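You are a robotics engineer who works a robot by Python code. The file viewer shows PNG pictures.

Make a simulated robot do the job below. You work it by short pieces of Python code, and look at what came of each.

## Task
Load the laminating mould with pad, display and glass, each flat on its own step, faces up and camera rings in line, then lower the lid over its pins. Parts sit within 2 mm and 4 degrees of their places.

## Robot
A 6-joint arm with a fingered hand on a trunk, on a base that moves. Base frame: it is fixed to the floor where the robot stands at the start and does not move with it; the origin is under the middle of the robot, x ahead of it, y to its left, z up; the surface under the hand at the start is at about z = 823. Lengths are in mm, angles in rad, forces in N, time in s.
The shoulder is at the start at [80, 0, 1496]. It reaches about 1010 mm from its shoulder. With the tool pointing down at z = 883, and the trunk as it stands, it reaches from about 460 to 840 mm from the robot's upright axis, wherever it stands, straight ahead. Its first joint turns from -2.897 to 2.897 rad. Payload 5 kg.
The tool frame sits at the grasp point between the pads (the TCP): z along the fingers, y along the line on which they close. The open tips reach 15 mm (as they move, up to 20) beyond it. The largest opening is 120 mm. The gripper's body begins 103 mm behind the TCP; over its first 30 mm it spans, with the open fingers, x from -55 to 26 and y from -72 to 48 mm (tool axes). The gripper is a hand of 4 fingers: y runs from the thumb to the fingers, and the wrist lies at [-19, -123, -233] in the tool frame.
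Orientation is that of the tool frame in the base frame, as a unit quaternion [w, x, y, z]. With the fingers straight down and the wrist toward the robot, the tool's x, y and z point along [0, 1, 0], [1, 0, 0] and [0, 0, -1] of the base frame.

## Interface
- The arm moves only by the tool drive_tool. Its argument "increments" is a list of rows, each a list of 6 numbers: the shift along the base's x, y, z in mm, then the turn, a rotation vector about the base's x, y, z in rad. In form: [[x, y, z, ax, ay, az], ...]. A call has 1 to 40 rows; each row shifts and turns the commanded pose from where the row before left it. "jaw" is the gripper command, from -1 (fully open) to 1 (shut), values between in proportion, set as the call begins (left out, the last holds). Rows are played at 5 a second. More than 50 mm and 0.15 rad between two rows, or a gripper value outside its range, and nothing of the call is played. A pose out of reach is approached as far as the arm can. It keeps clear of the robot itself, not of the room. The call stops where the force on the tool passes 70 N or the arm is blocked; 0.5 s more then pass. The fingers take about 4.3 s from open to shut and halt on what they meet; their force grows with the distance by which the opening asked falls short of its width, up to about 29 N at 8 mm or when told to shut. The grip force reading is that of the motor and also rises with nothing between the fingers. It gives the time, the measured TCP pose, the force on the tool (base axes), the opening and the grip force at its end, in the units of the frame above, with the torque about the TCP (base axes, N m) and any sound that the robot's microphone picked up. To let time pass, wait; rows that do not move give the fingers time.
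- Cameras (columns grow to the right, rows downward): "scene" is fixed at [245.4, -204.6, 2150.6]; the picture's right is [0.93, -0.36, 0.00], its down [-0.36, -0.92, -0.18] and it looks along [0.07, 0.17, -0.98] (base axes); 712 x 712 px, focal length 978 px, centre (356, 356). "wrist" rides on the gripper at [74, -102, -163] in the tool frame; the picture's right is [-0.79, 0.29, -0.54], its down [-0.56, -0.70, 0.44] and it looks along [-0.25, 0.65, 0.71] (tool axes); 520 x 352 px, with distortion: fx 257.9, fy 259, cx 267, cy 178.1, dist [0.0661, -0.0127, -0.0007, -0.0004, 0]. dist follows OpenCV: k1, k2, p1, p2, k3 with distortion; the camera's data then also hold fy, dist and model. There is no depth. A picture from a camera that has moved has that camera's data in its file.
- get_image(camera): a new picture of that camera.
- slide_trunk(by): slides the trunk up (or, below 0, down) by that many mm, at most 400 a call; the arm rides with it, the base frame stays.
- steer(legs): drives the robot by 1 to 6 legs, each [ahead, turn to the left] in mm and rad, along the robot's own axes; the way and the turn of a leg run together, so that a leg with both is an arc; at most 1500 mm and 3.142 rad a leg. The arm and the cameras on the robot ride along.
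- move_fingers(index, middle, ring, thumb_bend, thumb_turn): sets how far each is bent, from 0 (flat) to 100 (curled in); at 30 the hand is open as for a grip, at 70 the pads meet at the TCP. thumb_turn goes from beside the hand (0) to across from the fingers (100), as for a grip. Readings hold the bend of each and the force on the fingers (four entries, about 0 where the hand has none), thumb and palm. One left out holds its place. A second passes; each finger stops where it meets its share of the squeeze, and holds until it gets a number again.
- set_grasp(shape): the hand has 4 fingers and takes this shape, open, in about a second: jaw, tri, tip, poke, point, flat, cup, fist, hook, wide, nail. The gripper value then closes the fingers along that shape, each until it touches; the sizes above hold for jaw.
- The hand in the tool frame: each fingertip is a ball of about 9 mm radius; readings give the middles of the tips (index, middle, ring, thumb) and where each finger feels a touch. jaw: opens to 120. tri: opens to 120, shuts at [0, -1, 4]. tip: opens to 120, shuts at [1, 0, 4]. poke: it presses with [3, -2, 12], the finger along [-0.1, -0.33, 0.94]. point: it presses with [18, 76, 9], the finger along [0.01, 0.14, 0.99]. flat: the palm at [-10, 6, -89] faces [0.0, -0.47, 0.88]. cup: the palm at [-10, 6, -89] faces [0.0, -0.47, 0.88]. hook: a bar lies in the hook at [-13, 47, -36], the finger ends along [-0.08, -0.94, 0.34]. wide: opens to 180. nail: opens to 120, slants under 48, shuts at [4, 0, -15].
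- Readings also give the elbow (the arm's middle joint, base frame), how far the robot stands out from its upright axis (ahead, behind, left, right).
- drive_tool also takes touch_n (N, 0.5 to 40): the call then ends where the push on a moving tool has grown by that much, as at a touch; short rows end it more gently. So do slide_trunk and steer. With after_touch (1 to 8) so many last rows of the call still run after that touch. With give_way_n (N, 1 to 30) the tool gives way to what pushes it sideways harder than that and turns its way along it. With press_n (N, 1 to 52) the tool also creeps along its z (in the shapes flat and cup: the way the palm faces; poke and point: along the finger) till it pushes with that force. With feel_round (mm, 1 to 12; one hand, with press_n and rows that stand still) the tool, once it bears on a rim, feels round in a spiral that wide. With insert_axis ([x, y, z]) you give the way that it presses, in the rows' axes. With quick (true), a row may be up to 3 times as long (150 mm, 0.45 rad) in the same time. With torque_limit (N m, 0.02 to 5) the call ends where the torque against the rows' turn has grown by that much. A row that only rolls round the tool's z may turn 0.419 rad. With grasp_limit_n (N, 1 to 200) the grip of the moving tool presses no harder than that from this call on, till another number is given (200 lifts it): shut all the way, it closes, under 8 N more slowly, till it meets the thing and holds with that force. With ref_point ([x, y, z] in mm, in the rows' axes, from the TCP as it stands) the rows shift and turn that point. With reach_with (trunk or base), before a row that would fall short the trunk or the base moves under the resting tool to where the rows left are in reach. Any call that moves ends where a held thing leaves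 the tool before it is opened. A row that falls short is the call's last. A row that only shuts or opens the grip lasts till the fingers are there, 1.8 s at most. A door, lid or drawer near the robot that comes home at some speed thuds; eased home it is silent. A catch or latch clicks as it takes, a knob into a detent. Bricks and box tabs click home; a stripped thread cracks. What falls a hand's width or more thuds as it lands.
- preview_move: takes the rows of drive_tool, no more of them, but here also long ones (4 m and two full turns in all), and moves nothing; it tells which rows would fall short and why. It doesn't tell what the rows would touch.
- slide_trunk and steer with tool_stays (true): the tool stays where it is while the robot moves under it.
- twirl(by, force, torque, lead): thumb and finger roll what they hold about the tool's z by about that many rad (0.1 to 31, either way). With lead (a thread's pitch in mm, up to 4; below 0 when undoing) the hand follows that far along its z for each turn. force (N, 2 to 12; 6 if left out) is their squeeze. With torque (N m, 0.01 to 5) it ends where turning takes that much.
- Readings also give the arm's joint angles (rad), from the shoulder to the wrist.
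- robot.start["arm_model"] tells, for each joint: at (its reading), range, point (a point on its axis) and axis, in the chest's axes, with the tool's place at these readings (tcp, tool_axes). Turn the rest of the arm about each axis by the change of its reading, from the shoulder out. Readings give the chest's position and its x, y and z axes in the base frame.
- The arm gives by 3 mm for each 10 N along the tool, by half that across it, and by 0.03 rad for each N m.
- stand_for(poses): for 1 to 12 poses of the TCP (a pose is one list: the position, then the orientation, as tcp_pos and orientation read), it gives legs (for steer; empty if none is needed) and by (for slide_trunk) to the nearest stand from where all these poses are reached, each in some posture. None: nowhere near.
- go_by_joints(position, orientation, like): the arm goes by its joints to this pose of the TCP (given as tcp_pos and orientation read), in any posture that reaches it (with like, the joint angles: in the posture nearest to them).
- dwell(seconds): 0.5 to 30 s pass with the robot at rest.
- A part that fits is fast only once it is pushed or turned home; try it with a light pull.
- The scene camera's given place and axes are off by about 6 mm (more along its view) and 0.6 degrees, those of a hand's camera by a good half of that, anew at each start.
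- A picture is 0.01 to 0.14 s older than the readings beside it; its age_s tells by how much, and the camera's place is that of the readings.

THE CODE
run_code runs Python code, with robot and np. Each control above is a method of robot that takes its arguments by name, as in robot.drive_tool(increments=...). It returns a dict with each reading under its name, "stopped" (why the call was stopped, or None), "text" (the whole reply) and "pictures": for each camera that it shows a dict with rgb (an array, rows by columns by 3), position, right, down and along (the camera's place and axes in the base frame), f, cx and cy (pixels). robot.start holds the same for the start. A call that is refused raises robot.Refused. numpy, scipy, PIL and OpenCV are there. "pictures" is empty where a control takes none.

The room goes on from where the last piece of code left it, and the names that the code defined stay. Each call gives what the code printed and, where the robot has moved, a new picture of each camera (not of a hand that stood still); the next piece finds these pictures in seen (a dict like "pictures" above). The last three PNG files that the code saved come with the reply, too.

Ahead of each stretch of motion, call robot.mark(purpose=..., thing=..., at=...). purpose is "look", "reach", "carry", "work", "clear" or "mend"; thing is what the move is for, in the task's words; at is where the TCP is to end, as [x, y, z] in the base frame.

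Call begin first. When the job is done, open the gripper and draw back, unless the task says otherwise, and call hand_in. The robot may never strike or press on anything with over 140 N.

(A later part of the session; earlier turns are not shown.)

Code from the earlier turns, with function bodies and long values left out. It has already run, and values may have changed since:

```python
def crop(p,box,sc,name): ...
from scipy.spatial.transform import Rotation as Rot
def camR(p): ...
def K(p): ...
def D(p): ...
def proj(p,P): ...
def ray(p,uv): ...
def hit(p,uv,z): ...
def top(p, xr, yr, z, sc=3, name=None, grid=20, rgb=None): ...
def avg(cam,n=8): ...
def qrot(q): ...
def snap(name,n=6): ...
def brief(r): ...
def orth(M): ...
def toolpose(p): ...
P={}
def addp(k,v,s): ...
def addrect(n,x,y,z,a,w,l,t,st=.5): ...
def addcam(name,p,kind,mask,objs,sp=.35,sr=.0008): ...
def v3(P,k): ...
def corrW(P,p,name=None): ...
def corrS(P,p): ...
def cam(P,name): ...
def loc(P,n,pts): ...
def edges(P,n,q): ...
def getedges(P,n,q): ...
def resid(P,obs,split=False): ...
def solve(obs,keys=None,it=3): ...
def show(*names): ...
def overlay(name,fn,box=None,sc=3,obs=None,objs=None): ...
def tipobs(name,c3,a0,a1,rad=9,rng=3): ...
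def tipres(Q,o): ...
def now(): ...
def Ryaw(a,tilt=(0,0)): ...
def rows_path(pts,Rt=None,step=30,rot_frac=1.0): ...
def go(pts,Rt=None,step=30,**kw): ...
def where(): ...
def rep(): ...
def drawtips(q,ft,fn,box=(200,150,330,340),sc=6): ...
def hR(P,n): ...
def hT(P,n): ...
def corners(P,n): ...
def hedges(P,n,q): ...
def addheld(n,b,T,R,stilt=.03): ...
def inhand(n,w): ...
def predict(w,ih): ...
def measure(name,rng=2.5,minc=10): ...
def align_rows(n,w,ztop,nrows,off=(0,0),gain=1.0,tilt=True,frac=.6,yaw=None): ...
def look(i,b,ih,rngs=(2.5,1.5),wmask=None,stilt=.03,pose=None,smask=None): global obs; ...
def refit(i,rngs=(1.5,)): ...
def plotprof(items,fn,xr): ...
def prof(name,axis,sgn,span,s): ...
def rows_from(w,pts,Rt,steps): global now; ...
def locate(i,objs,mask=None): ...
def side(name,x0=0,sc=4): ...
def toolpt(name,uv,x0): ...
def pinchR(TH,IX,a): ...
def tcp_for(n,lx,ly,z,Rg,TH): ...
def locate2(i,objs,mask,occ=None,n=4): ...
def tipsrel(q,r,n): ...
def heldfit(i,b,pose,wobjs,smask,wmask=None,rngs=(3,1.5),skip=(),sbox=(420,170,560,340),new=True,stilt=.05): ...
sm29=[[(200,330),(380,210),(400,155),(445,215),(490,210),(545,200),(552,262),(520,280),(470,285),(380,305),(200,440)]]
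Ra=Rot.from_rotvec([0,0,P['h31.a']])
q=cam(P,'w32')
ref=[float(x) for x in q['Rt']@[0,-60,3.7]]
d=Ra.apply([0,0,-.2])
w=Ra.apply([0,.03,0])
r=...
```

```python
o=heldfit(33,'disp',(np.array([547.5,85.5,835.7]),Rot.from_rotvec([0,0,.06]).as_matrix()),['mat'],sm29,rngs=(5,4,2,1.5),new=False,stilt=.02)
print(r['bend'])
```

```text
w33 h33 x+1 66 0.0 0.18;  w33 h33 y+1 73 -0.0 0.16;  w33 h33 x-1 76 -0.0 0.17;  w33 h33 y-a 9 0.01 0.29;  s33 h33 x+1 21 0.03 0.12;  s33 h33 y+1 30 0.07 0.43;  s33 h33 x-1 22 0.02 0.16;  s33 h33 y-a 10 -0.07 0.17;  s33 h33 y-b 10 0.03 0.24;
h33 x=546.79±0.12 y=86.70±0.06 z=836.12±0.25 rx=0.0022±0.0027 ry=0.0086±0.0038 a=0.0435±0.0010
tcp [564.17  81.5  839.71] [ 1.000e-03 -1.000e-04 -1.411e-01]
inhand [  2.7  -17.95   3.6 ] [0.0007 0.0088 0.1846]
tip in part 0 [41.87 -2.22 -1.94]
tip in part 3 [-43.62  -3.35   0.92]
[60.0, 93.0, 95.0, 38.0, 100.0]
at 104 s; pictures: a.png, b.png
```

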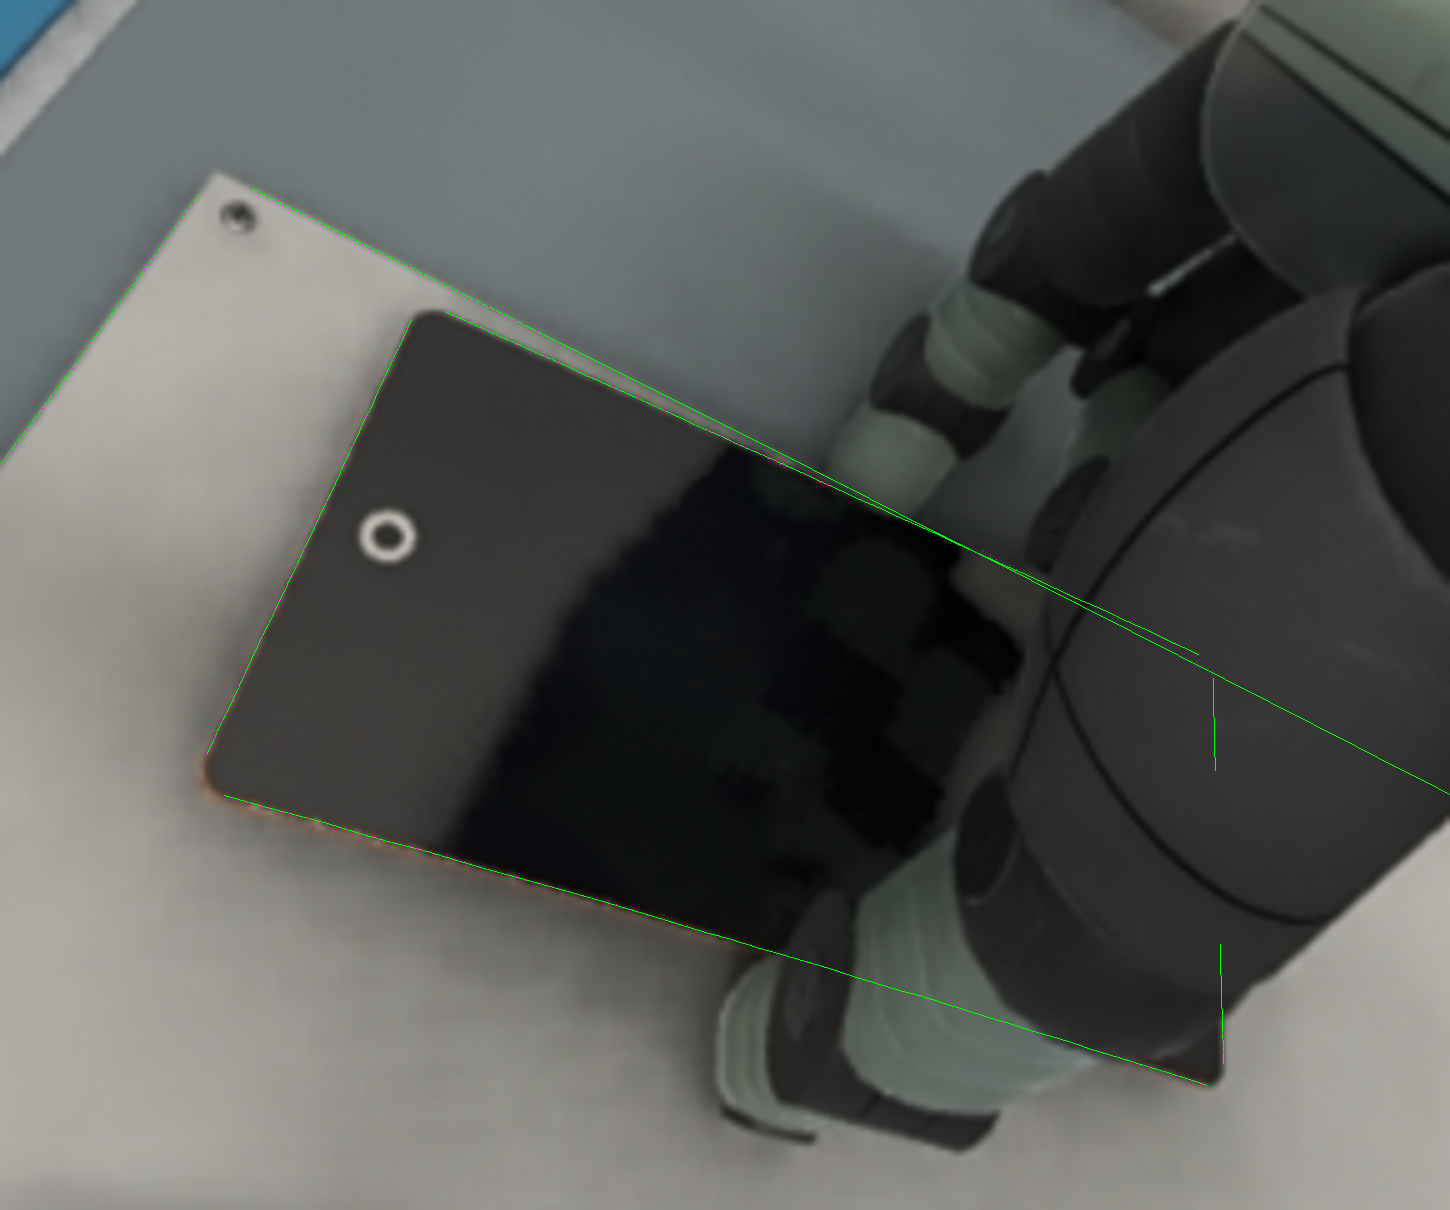

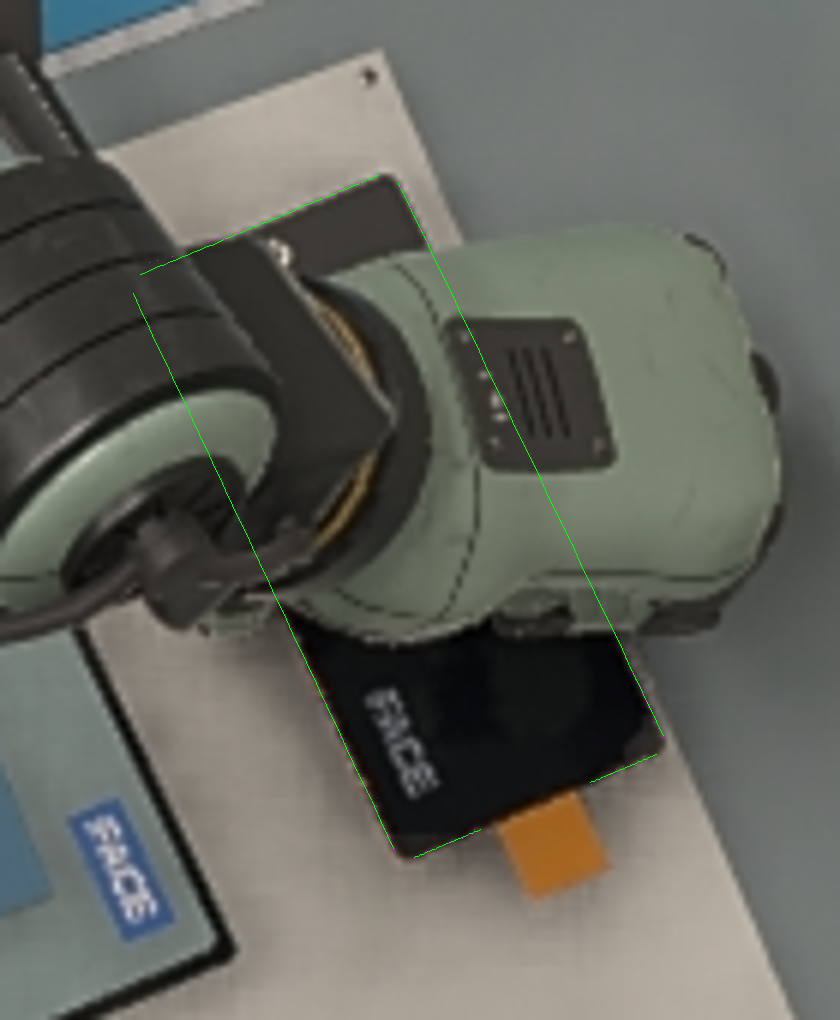

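```python
robot.mark(purpose="carry",thing="display",at=[312,-48,843])
r=robot.drive_tool(increments=[[0,0,1.1,0,0,0]]*4); brief(r)
ih=inhand('h33','w33')
o=heldfit(34,'disp',lambda w:predict(w,ih),['mat'],sm29,rngs=(5,4,2,1.5))
```

```text
{'stopped': None, 'time': 105.6, 'tcp_pos': [563.3, 82.7, 843.3], 'orientation': [0.0, 0.755, 0.656, -0.001], 'wrist_force': [0.6, 0.9, -1.0], 'ft_torque': [-0.01, 0.0, -0.02], 'width': 70.0, 'gripper_force': 1.9, 'finger forces': [2.2, 0.0, 0.0, 0.0, 2.1, 0.0], 'fingertips': [[7.7, 21.2, 5.5], [-12.5, -4.0, -55.0], [-32.4, -7.9, -65.8], [-10.5, -60.3, 2.5]]}
  > touch: [[6.9, 15.2, 4.4], -, -, [-8.4, -52.0, 3.3]]
  > joints allow a turn about the tool's z of: [0.698, -0.873]
  w34 h34 x+1 61 -0.0 0.12;  w34 h34 y+1 74 -0.0 0.22;  w34 h34 x-1 70 0.0 0.19;  w34 h34 y-a 7 0.01 0.22;  s34 h34 x+1 20 -0.01 0.19;  s34 h34 y+1 20 -0.01 0.4;  s34 h34 x-1 22 -0.02 0.18;  s34 h34 y-a 10 0.13 0.22;  s34 h34 y-b 10 -0.02 0.2;
h34 x=545.00±0.13 y=85.53±0.07 z=840.19±0.27 rx=-0.0500±0.0027 ry=0.0070±0.0042 a=0.0818±0.0010
tcp [563.38  81.47 843.49] [-0.0005  0.001  -0.1414]
inhand [  1.43 -18.77   3.32] [-0.0499  0.0045  0.2232]
tip in part 0 [40.38 -2.63 -1.9 ]
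tip in part 3 [-43.15  -2.46   0.27]
at 106 s; pictures: scene, wrist, a.png, b.png
```

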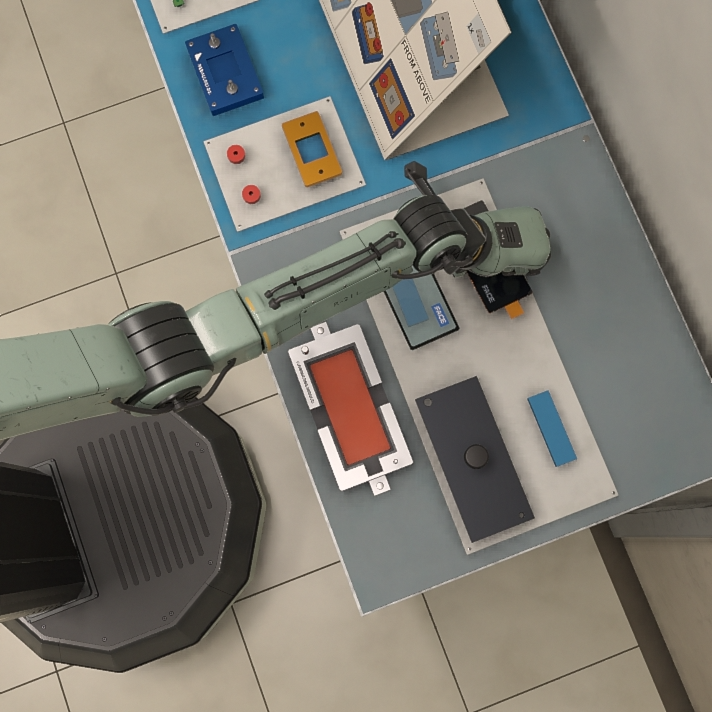

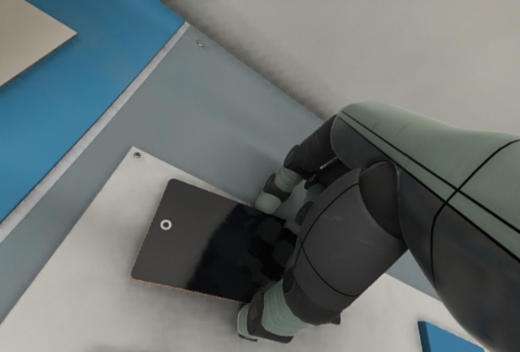

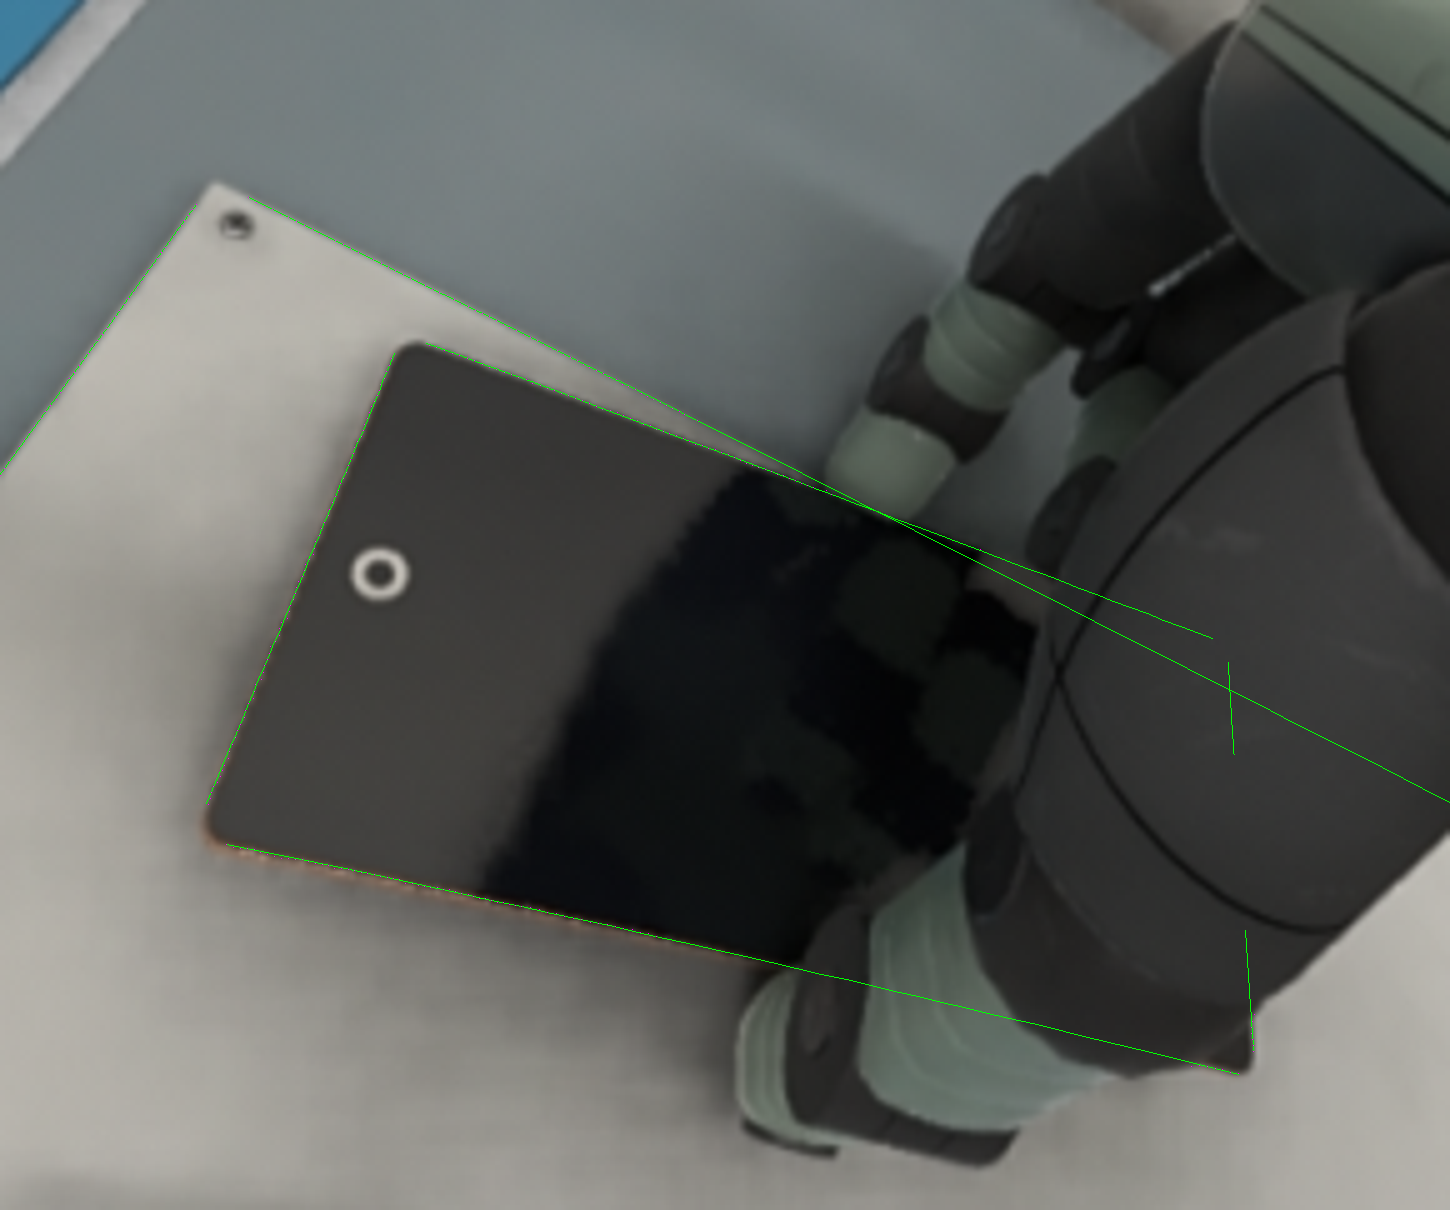

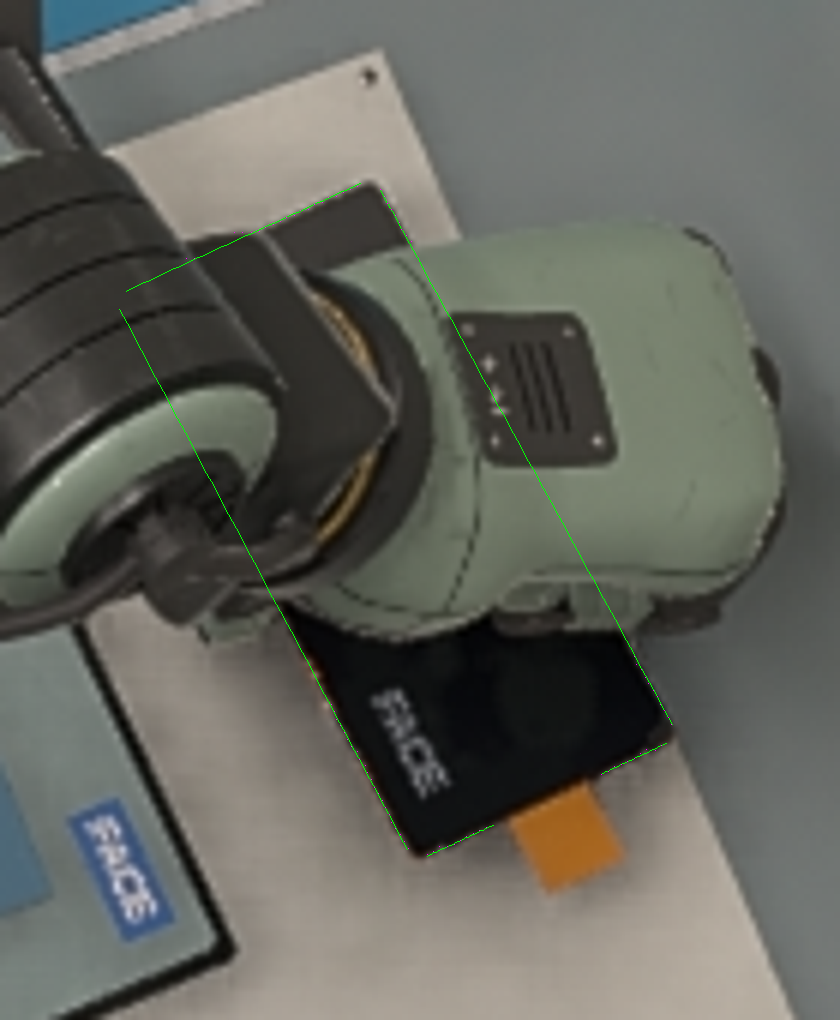

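```python
r=robot.drive_tool(increments=[[0,0,.3,0,0,0]]*8); brief(r)
ih=inhand('h34','w34')
o=heldfit(35,'disp',lambda w:predict(w,ih),['mat'],sm29,rngs=(4,2,1.5))
```

```text
{'stopped': None, 'time': 107.5, 'tcp_pos': [564.0, 81.9, 845.2], 'orientation': [0.001, 0.755, 0.656, 0.0], 'wrist_force': [-0.2, -0.2, -0.8], 'ft_torque': [-0.03, 0.02, -0.01], 'width': 69.5, 'gripper_force': 2.6, 'finger forces': [2.7, 0.0, 0.1, 0.0, 2.6, 0.0], 'fingertips': [[8.9, 22.9, 4.6], [-12.5, -4.0, -55.0], [-32.4, -7.9, -65.8], [-12.2, -59.0, 2.2]]}
  > touch: [[7.4, 15.0, 4.4], -, -, [-10.5, -50.7, 4.2]]
  > joints allow a turn about the tool's z of: [0.698, -1.047]
  w35 h35 x+1 63 0.0 0.19;  w35 h35 y+1 76 -0.07 0.21;  w35 h35 x-1 66 -0.0 0.21;  w35 h35 y-a 6 0.05 0.25;  s35 h35 x+1 19 -0.07 0.15;  s35 h35 y+1 15 0.06 0.43;  s35 h35 x-1 23 -0.01 0.23;  s35 h35 y-a 10 0.04 0.17;  s35 h35 y-b 10 0.04 0.17;
h35 x=545.53±0.13 y=83.94±0.07 z=842.58±0.28 rx=-0.0479±0.0027 ry=-0.0065±0.0048 a=0.1211±0.0010
tcp [563.68  80.79 845.76] [ 1.000e-04  2.000e-04 -1.405e-01]
inhand [  0.57 -18.42   3.19] [-0.0481 -0.0071  0.2616]
tip in part 0 [42.06 -2.57 -1.57]
tip in part 3 [-42.5   -1.88   0.93]
at 108 s; pictures: scene, wrist, a.png, b.png
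```

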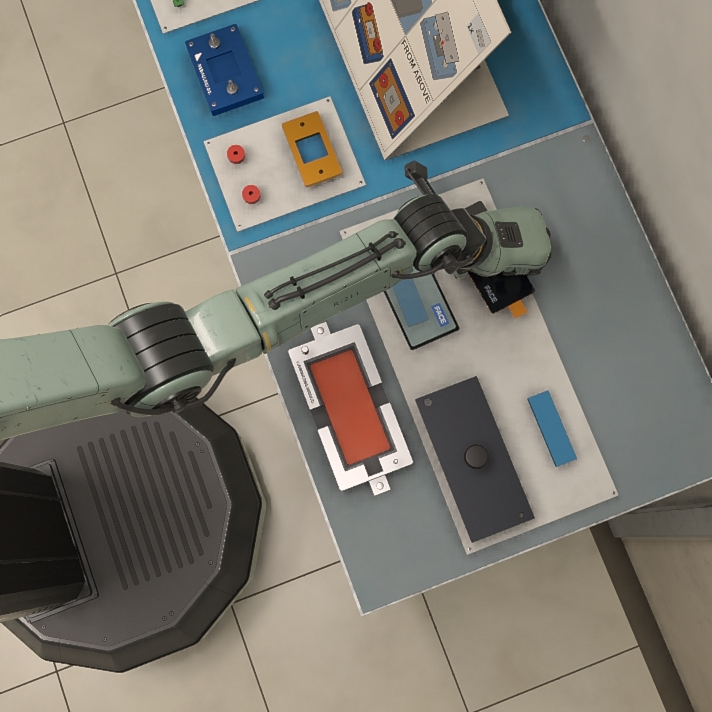

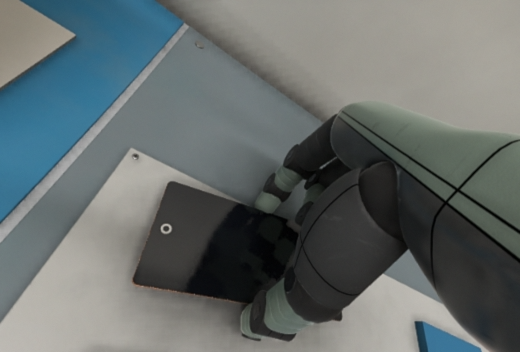

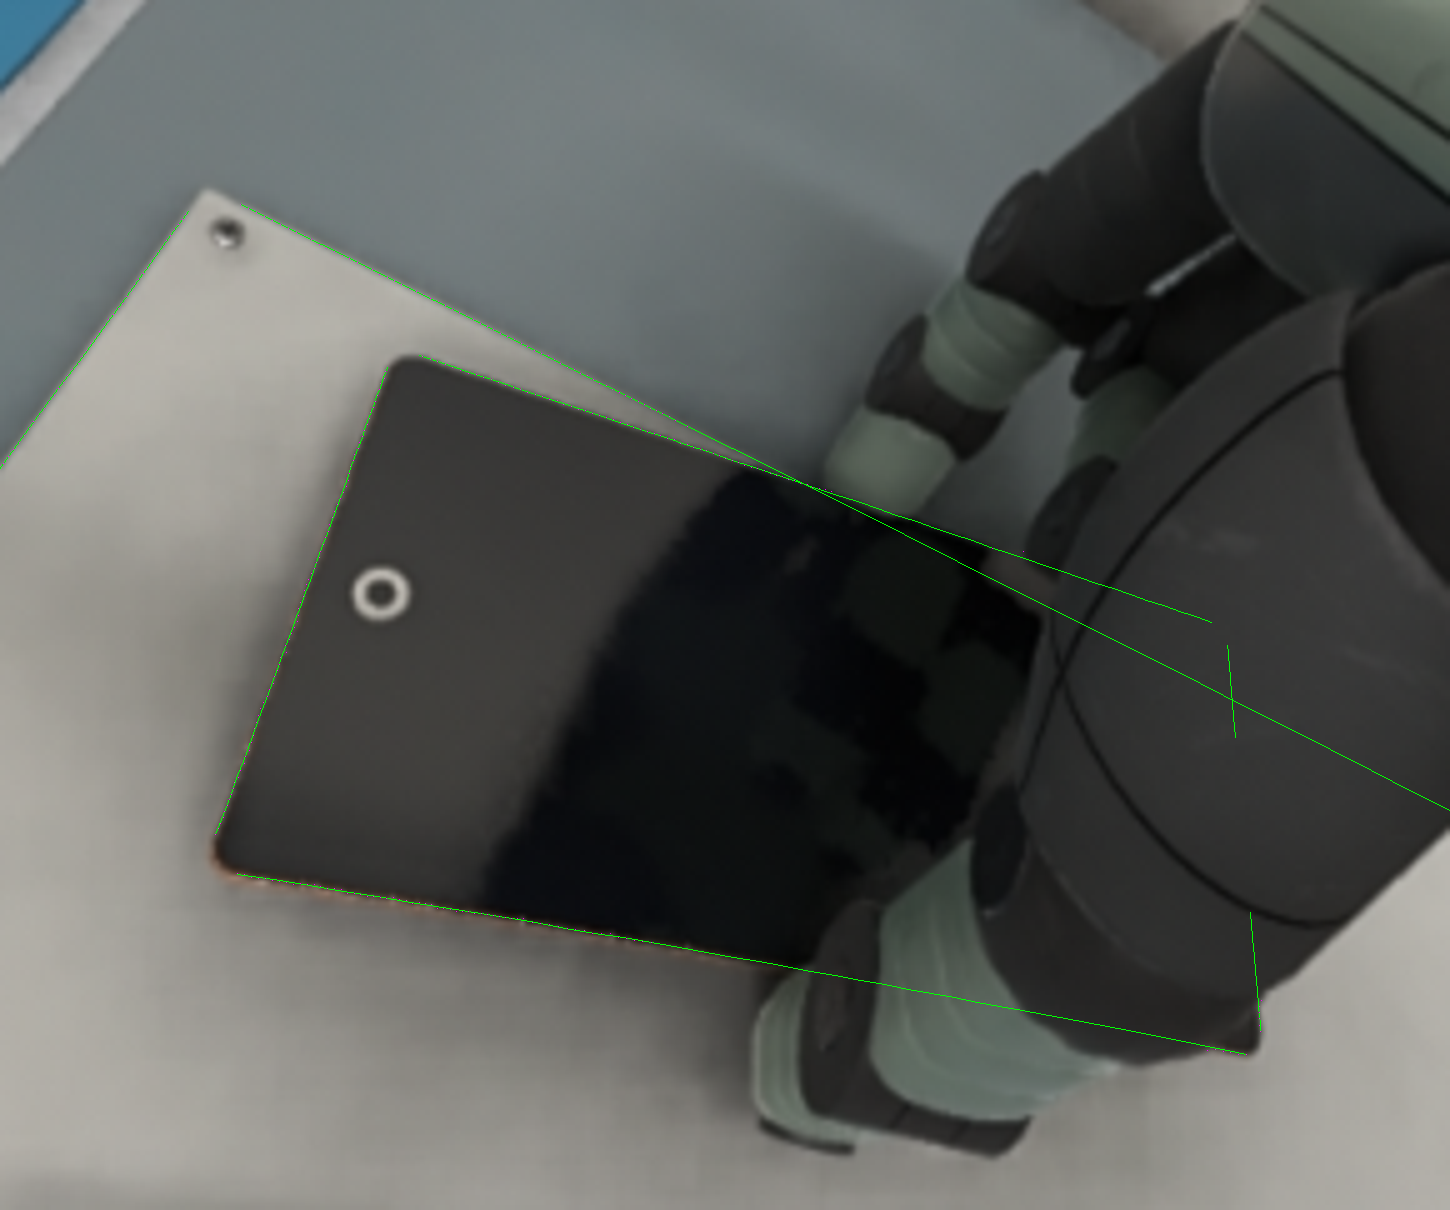

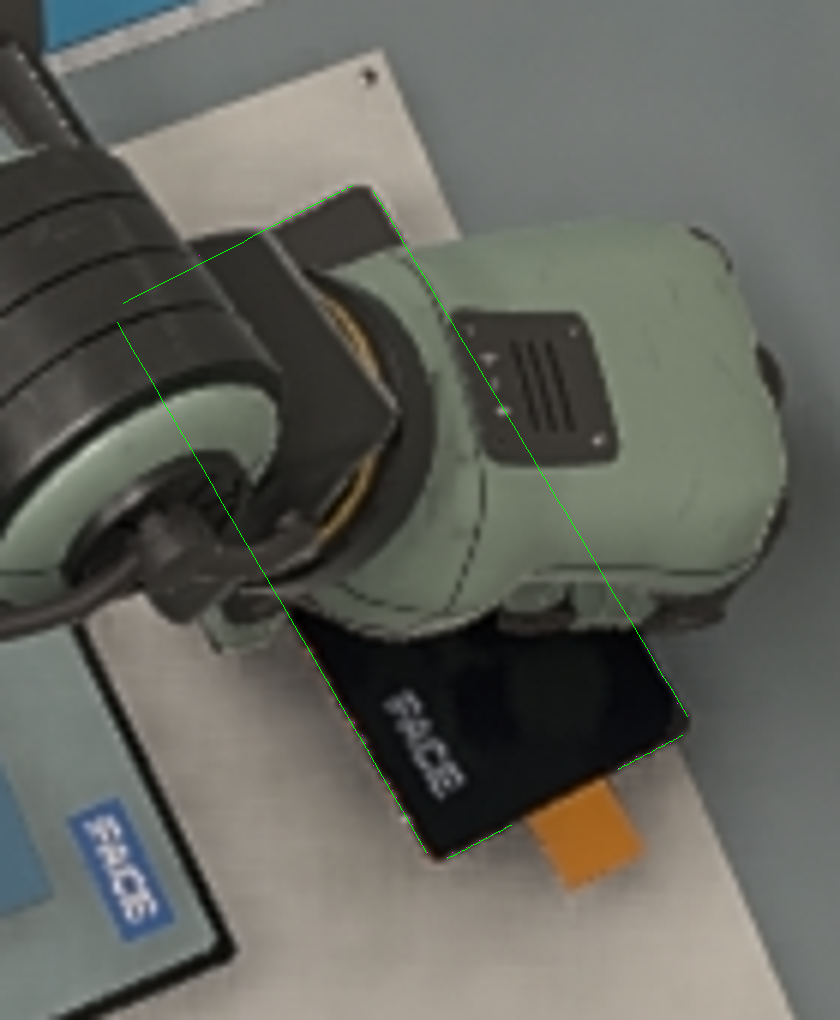

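```python
robot.mark(purpose="mend",thing="display",at=[564,81,846])
r=robot.move_fingers(thumb_turn=97); brief(r); print(r['bend'])
def guess(w,ih,ft0,ft1):
    f0=np.array(ft0);f1=np.array(ft1); d0=f0[0]-f0[3]; d1=f1[0]-f1[3]; Rr=Rot.align_vectors([d1],[d0])[0].as_matrix()
    return predict(w,((f1[0]+f1[3])/2+Rr@(ih[0]-(f0[0]+f0[3])/2),Rr@ih[1]))
ih=inhand('h35','w35'); ft35=[[8.9,22.9,4.6],[0]*3,[0]*3,[-12.2,-59,2.2]]
o=heldfit(36,'disp',lambda w:guess(w,ih,ft35,r['fingertips']),['mat'],sm29,rngs=(5,4,2,1.5))
```

```text
{'stopped': None, 'time': 108.8, 'tcp_pos': [563.9, 81.9, 845.3], 'orientation': [0.0, 0.755, 0.656, -0.001], 'wrist_force': [-0.3, -0.2, -0.1], 'ft_torque': [0.0, 0.0, 0.01], 'width': 63.5, 'gripper_force': 0.1, 'finger forces': [0.1, 0.0, 0.0, 0.1, 0.2, 0.1], 'fingertips': [[8.9, 17.8, 4.7], [-12.5, -4.0, -55.0], [-32.4, -7.9, -65.8], [-3.7, -59.6, 3.4]]}
  > mean force: [-0.01, 0.13, -0.24]
[64.0, 93.0, 95.0, 39.0, 100.0]
  w36 h36 x+1 46 -0.07 0.67;  w36 h36 y+1 28 0.03 0.73;  w36 h36 x-1 13 0.04 0.33;  w36 h36 y-a 7 -0.05 0.5;  s36 h36 x+1 11 -0.0 0.42;  s36 h36 y+1 31 0.0 0.42;  s36 h36 x-1 14 -0.31 0.5;  s36 h36 y-a 10 0.25 0.18;  s36 h36 y-b 8 -0.35 0.4;
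h36 x=544.41±0.16 y=87.81±0.08 z=839.62±0.30 rx=0.0011±0.0034 ry=0.0106±0.0047 a=0.0624±0.0013
tcp [564.03  80.74 845.04] [ 1.000e-04  1.700e-03 -1.406e-01]
inhand [  4.25 -20.41   5.45] [0.0005 0.0089 0.203 ]
tip in part 0 [38.36 -3.15  1.1 ]
tip in part 3 [-40.     0.11   1.7 ]
at 109 s; pictures: scene, wrist, a.png, b.png
```

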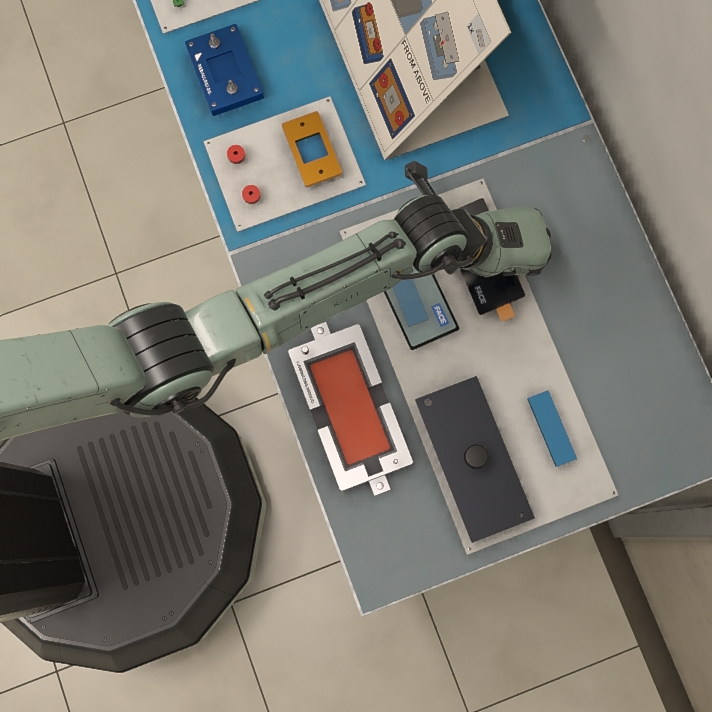

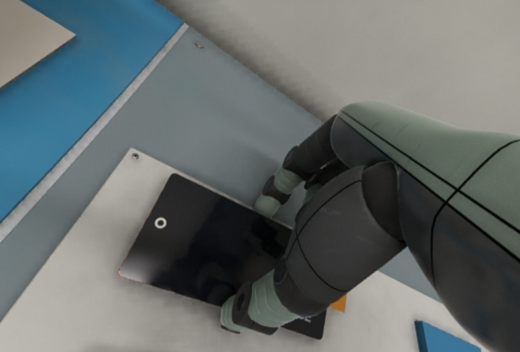

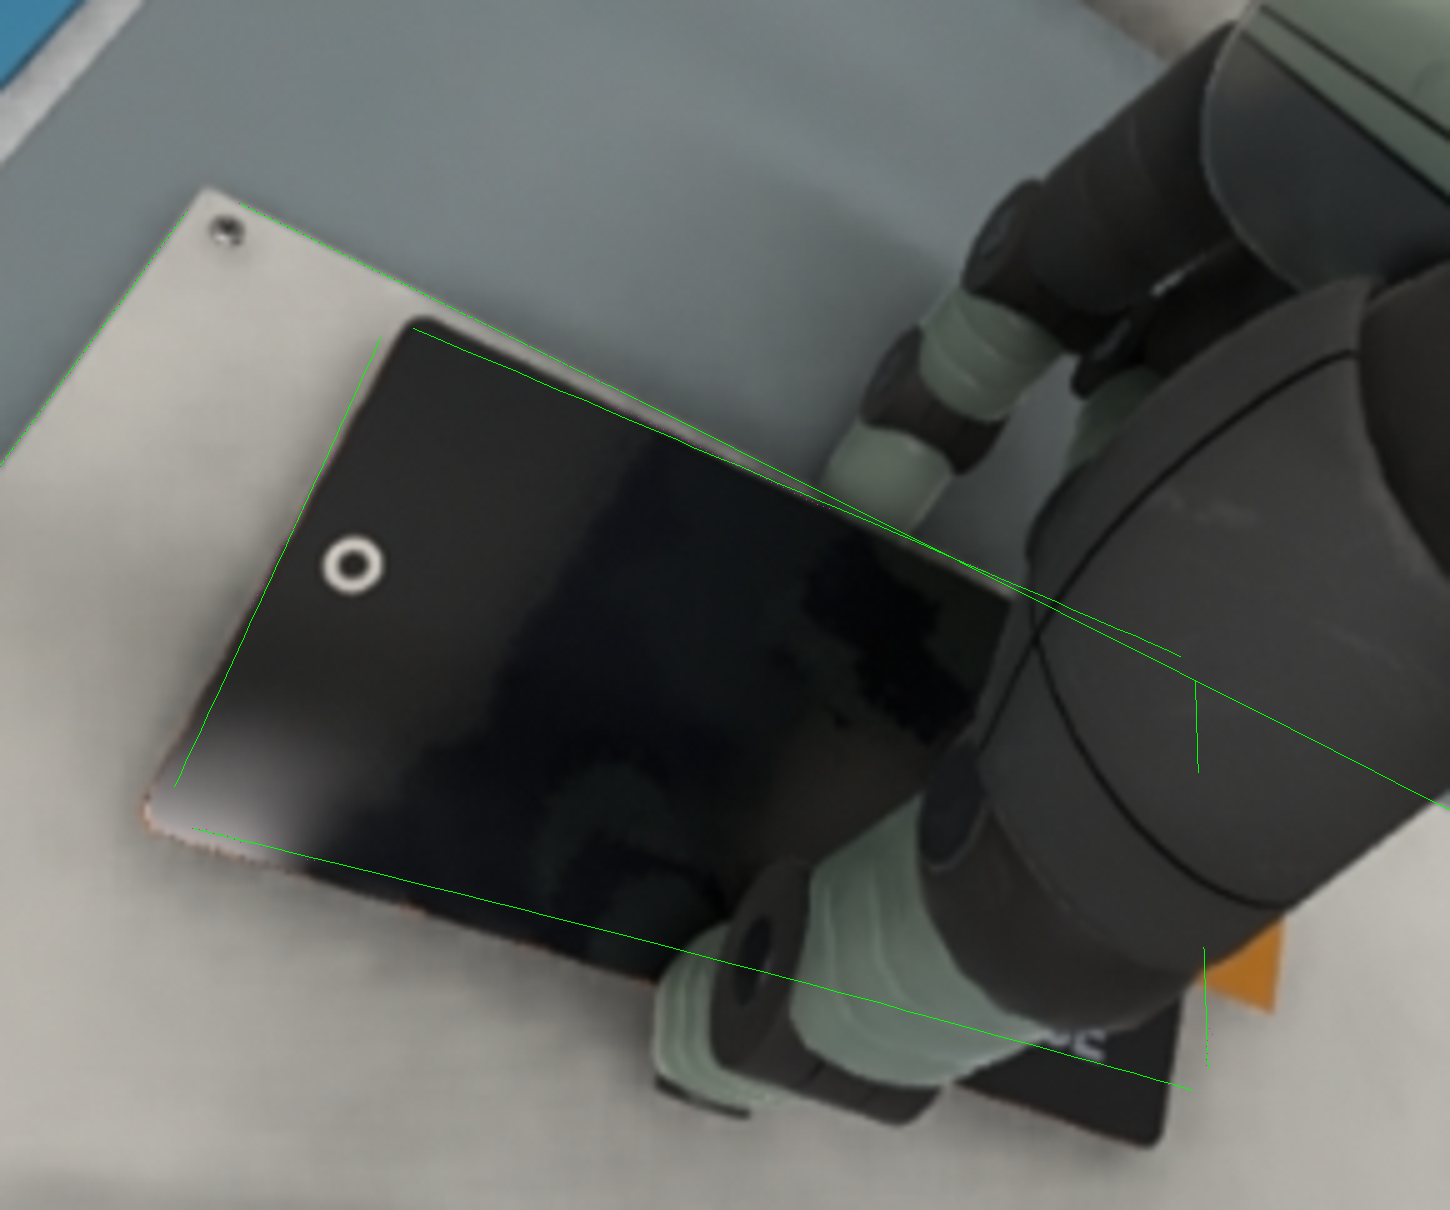

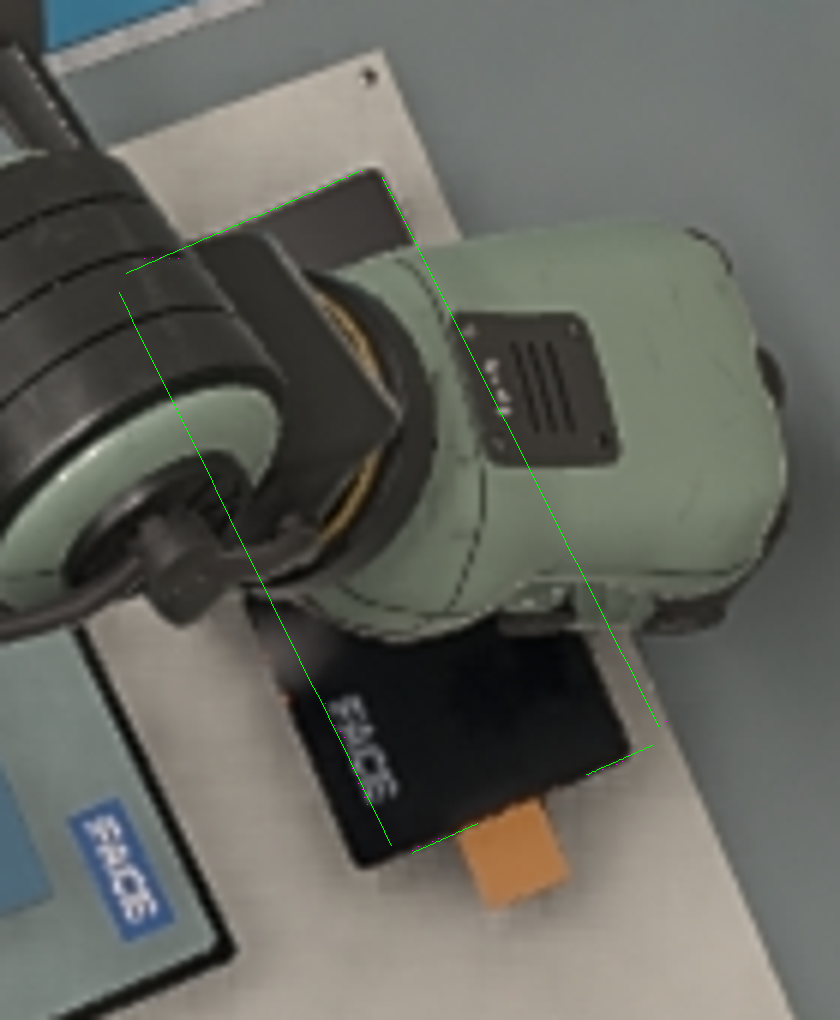

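```python
robot.mark(purpose="mend",thing="display",at=[543,86,859])
r=robot.drive_tool(increments=[[0,0,2,0,0,0]]*3+[[0,0,4.5,0,0,0]]*2); brief(r)
r=robot.drive_tool(increments=rows_path([[543,86,859]],Ryaw(.02,(.15,0)),3.5),jaw=-0.33); brief(r); print(r['shape'],r['bend']); where()
v=snap('37',4); top(corrS(P,v['S']),(380,620),(-40,200),835.7,4,'b.png',20)
top(corrW(P,v['W']),(380,620),(-40,200),835.7,4,'a.png',20)
```

```text
{'stopped': None, 'time': 110.7, 'tcp_pos': [562.1, 80.8, 860.5], 'orientation': [0.0, 0.755, 0.656, -0.001], 'wrist_force': [-0.2, 0.0, 1.1], 'ft_torque': [0.01, 0.0, 0.01], 'width': 63.5, 'gripper_force': 0.2, 'finger forces': [0.0, 0.0, 0.1, 0.1, 0.0, 0.0], 'fingertips': [[8.9, 17.8, 4.7], [-12.5, -4.0, -55.0], [-32.4, -7.9, -65.8], [5.2, -60.3, 3.4]]}
  > joints allow a turn about the tool's z of: [0.873, -1.047]
{'stopped': None, 'time': 112.4, 'tcp_pos': [543.9, 83.9, 859.6], 'orientation': [-0.051, 0.698, 0.713, 0.051], 'wrist_force': [-0.5, -0.8, -0.3], 'ft_torque': [0.01, 0.04, 0.0], 'width': 77.6, 'gripper_force': 0.1, 'finger forces': [0.0, 0.1, 0.0, 0.1, 0.0, 0.0], 'fingertips': [[-0.1, 47.6, 4.3], [-12.5, -4.0, -55.0], [-32.4, -7.9, -65.8], [0.2, -50.0, 3.9]]}
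  > joints allow a turn about the tool's z of: [1.222, -0.873]
tip [43.0, 93.0, 95.0, 45.0, 100.0]
now [543.17  83.73 860.1 ] rot [ 0.1456 -0.0009  0.0219]
at 112 s; pictures: scene, wrist, b.png, a.png
```

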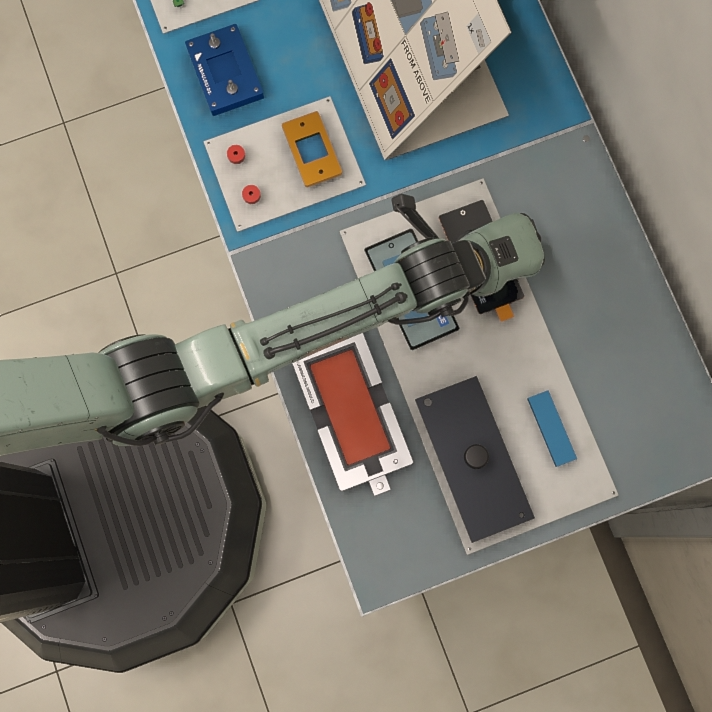

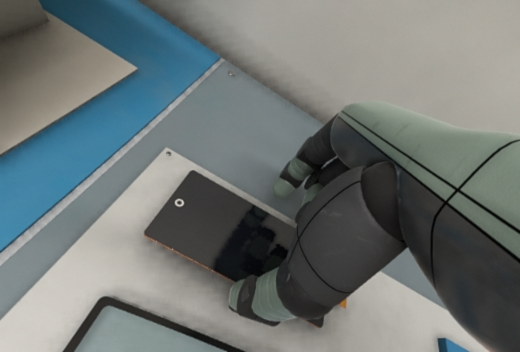

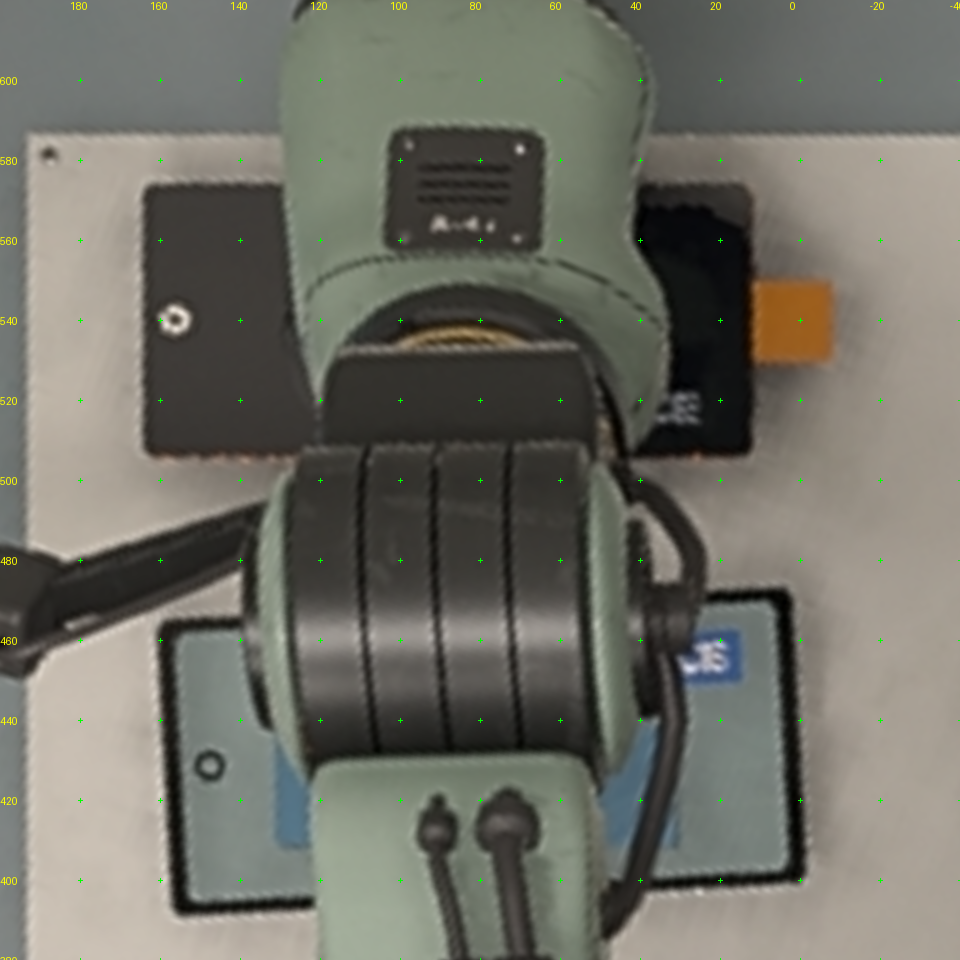

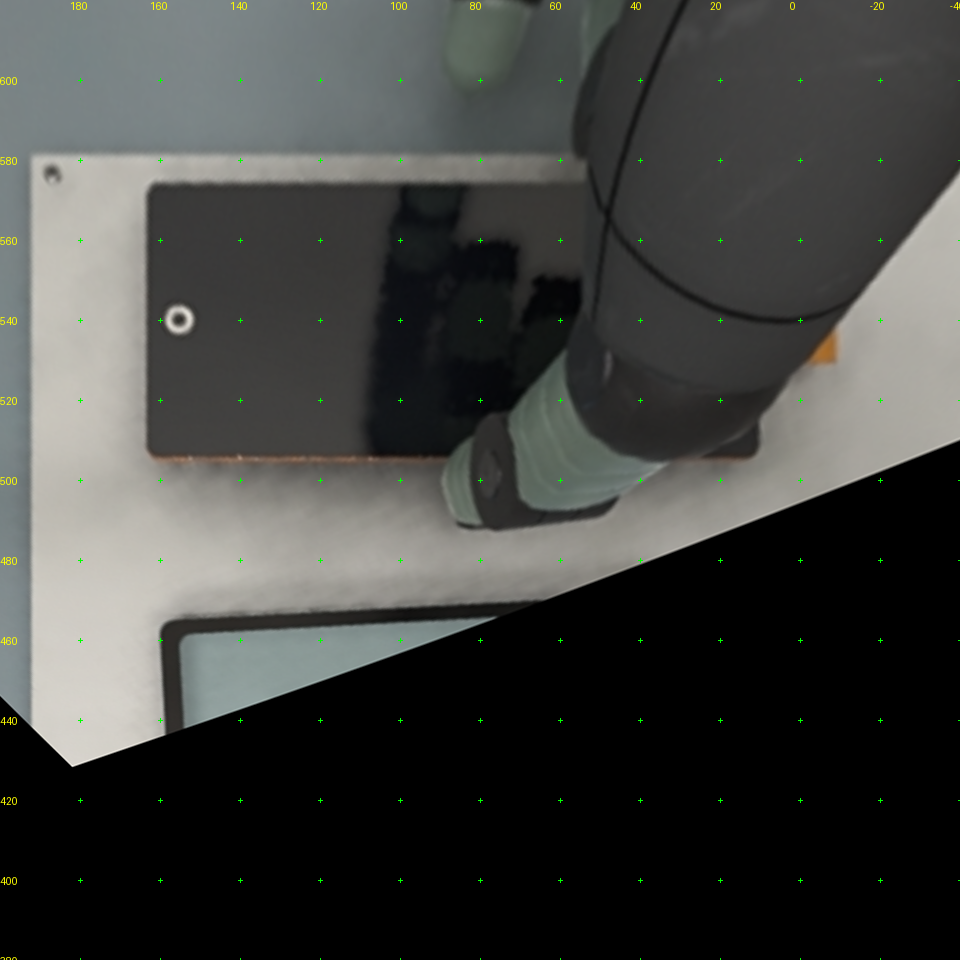

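```python
hand_t2=[[(520,125),(345,95),(305,135),(268,185),(272,203),(290,208),(298,208),(284,258),(268,268),(238,275),(224,292),(226,312),(280,330),(305,322),(322,312),(333,304),(405,260),(470,352),(520,352)]]
sm37=[[(200,330),(385,250),(385,190),(415,190),(440,238),(495,217),(535,205),(550,265),(515,282),(485,298),(455,320),(400,330),(200,440)]]
o=heldfit(37,'disp',(np.array([540.2,88,835.74]),np.eye(3)),['mat','glass'],sm37,hand_t2,new=False,stilt=.0005)
x,y=545.0,P['h37.y']-1.38
robot.mark(purpose="reach",thing="display",at=[x,y,840])
r=robot.drive_tool(increments=rows_from('w37',[[x,y,850],[x,y,843],[x,y,836]],Ryaw(P['h37.a'],(.15,.008)),[3,2.4,.8]),jaw=-0.40,touch_n=2.5); brief(r); where()
o=heldfit(38,'disp',(hT(P,'h37'),hR(P,'h37')),['mat','glass'],sm37,hand_t2,stilt=.0005)
```

```text
w37 h37 x+1 82 0.12 0.09;  w37 h37 y+1 57 0.01 0.07;  w37 h37 x-1 74 -0.08 0.24;  w37 h37 y-a 9 -0.07 0.31;  s37 h37 x+1 27 -0.05 0.11;  s37 h37 y+1 34 0.07 0.09;  s37 h37 x-1 21 -0.01 0.14;  s37 h37 y-a 10 -0.11 0.19;  s37 h37 y-b 10 -0.02 0.15;
h37 x=539.92±0.08 y=88.03±0.06 z=836.19±0.19 rx=-0.0000±0.0005 ry=0.0002±0.0005 a=-0.0003±0.0009
tcp [543.32  84.63 859.71] [ 0.1463 -0.001   0.0216]
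inhand [ 2.000e-02 -3.390e+00  2.377e+01] [-0.1463  0.0012 -0.022 ]
tip in part 0 [50.99 -1.84 19.39]
tip in part 3 [-46.59  -3.73  19.55]
{'stopped': "stopped in row 14: the force on the tool changed by as much as was asked; the commanded pose now lies on the row's line, as far along as the tool got", 'time': 115.7, 'tcp_pos': [546.0, 85.1, 840.5], 'orientation': [-0.058, 0.704, 0.706, 0.049], 'wrist_force': [-0.7, 0.0, 0.9], 'ft_torque': [0.02, -0.04, 0.0], 'width': 83.5, 'gripper_force': 0.0, 'finger forces': [0.0, 0.0, 0.1, 0.0, 0.5, 0.0], 'fingertips': [[0.1, 50.8, 4.5], [-12.5, -4.0, -55.0], [-32.4, -7.9, -65.8], [0.2, -52.6, 3.3]]}
  > touch: [-, -, -, [-7.0, -56.9, 14.2]]
  > joints allow a turn about the tool's z of: [1.222, -0.873]
  > stopped in row 14: the force on the tool changed by as much as was asked; the commanded pose now lies on the row's line, as far along as the tool got
now [546.79  85.71 839.57] rot [0.1527 0.0133 0.0021]
  w38 h38 x+1 79 0.11 0.1;  w38 h38 y+1 61 0.01 0.07;  w38 h38 x-1 76 -0.07 0.24;  w38 h38 y-a 20 -0.08 0.09;  s38 h38 x+1 27 -0.06 0.13;  s38 h38 y+1 34 0.07 0.09;  s38 h38 x-1 21 -0.02 0.17;  s38 h38 y-a 10 -0.12 0.2;  s38 h38 y-b 10 0.04 0.11;
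h38 x=539.88±0.07 y=88.06±0.06 z=836.12±0.16 rx=-0.0001±0.0005 ry=0.0004±0.0005 a=-0.0011±0.0009
tcp [545.96  85.78 839.72] [0.1531 0.0133 0.0029]
inhand [ 1.72 -6.02  3.98] [-0.1531 -0.013  -0.004 ]
tip in part 0 [56.81 -1.24 -1.48]
tip in part 3 [-46.56  -1.84   1.03]
at 116 s; pictures: scene, wrist, a.png, b.png
```

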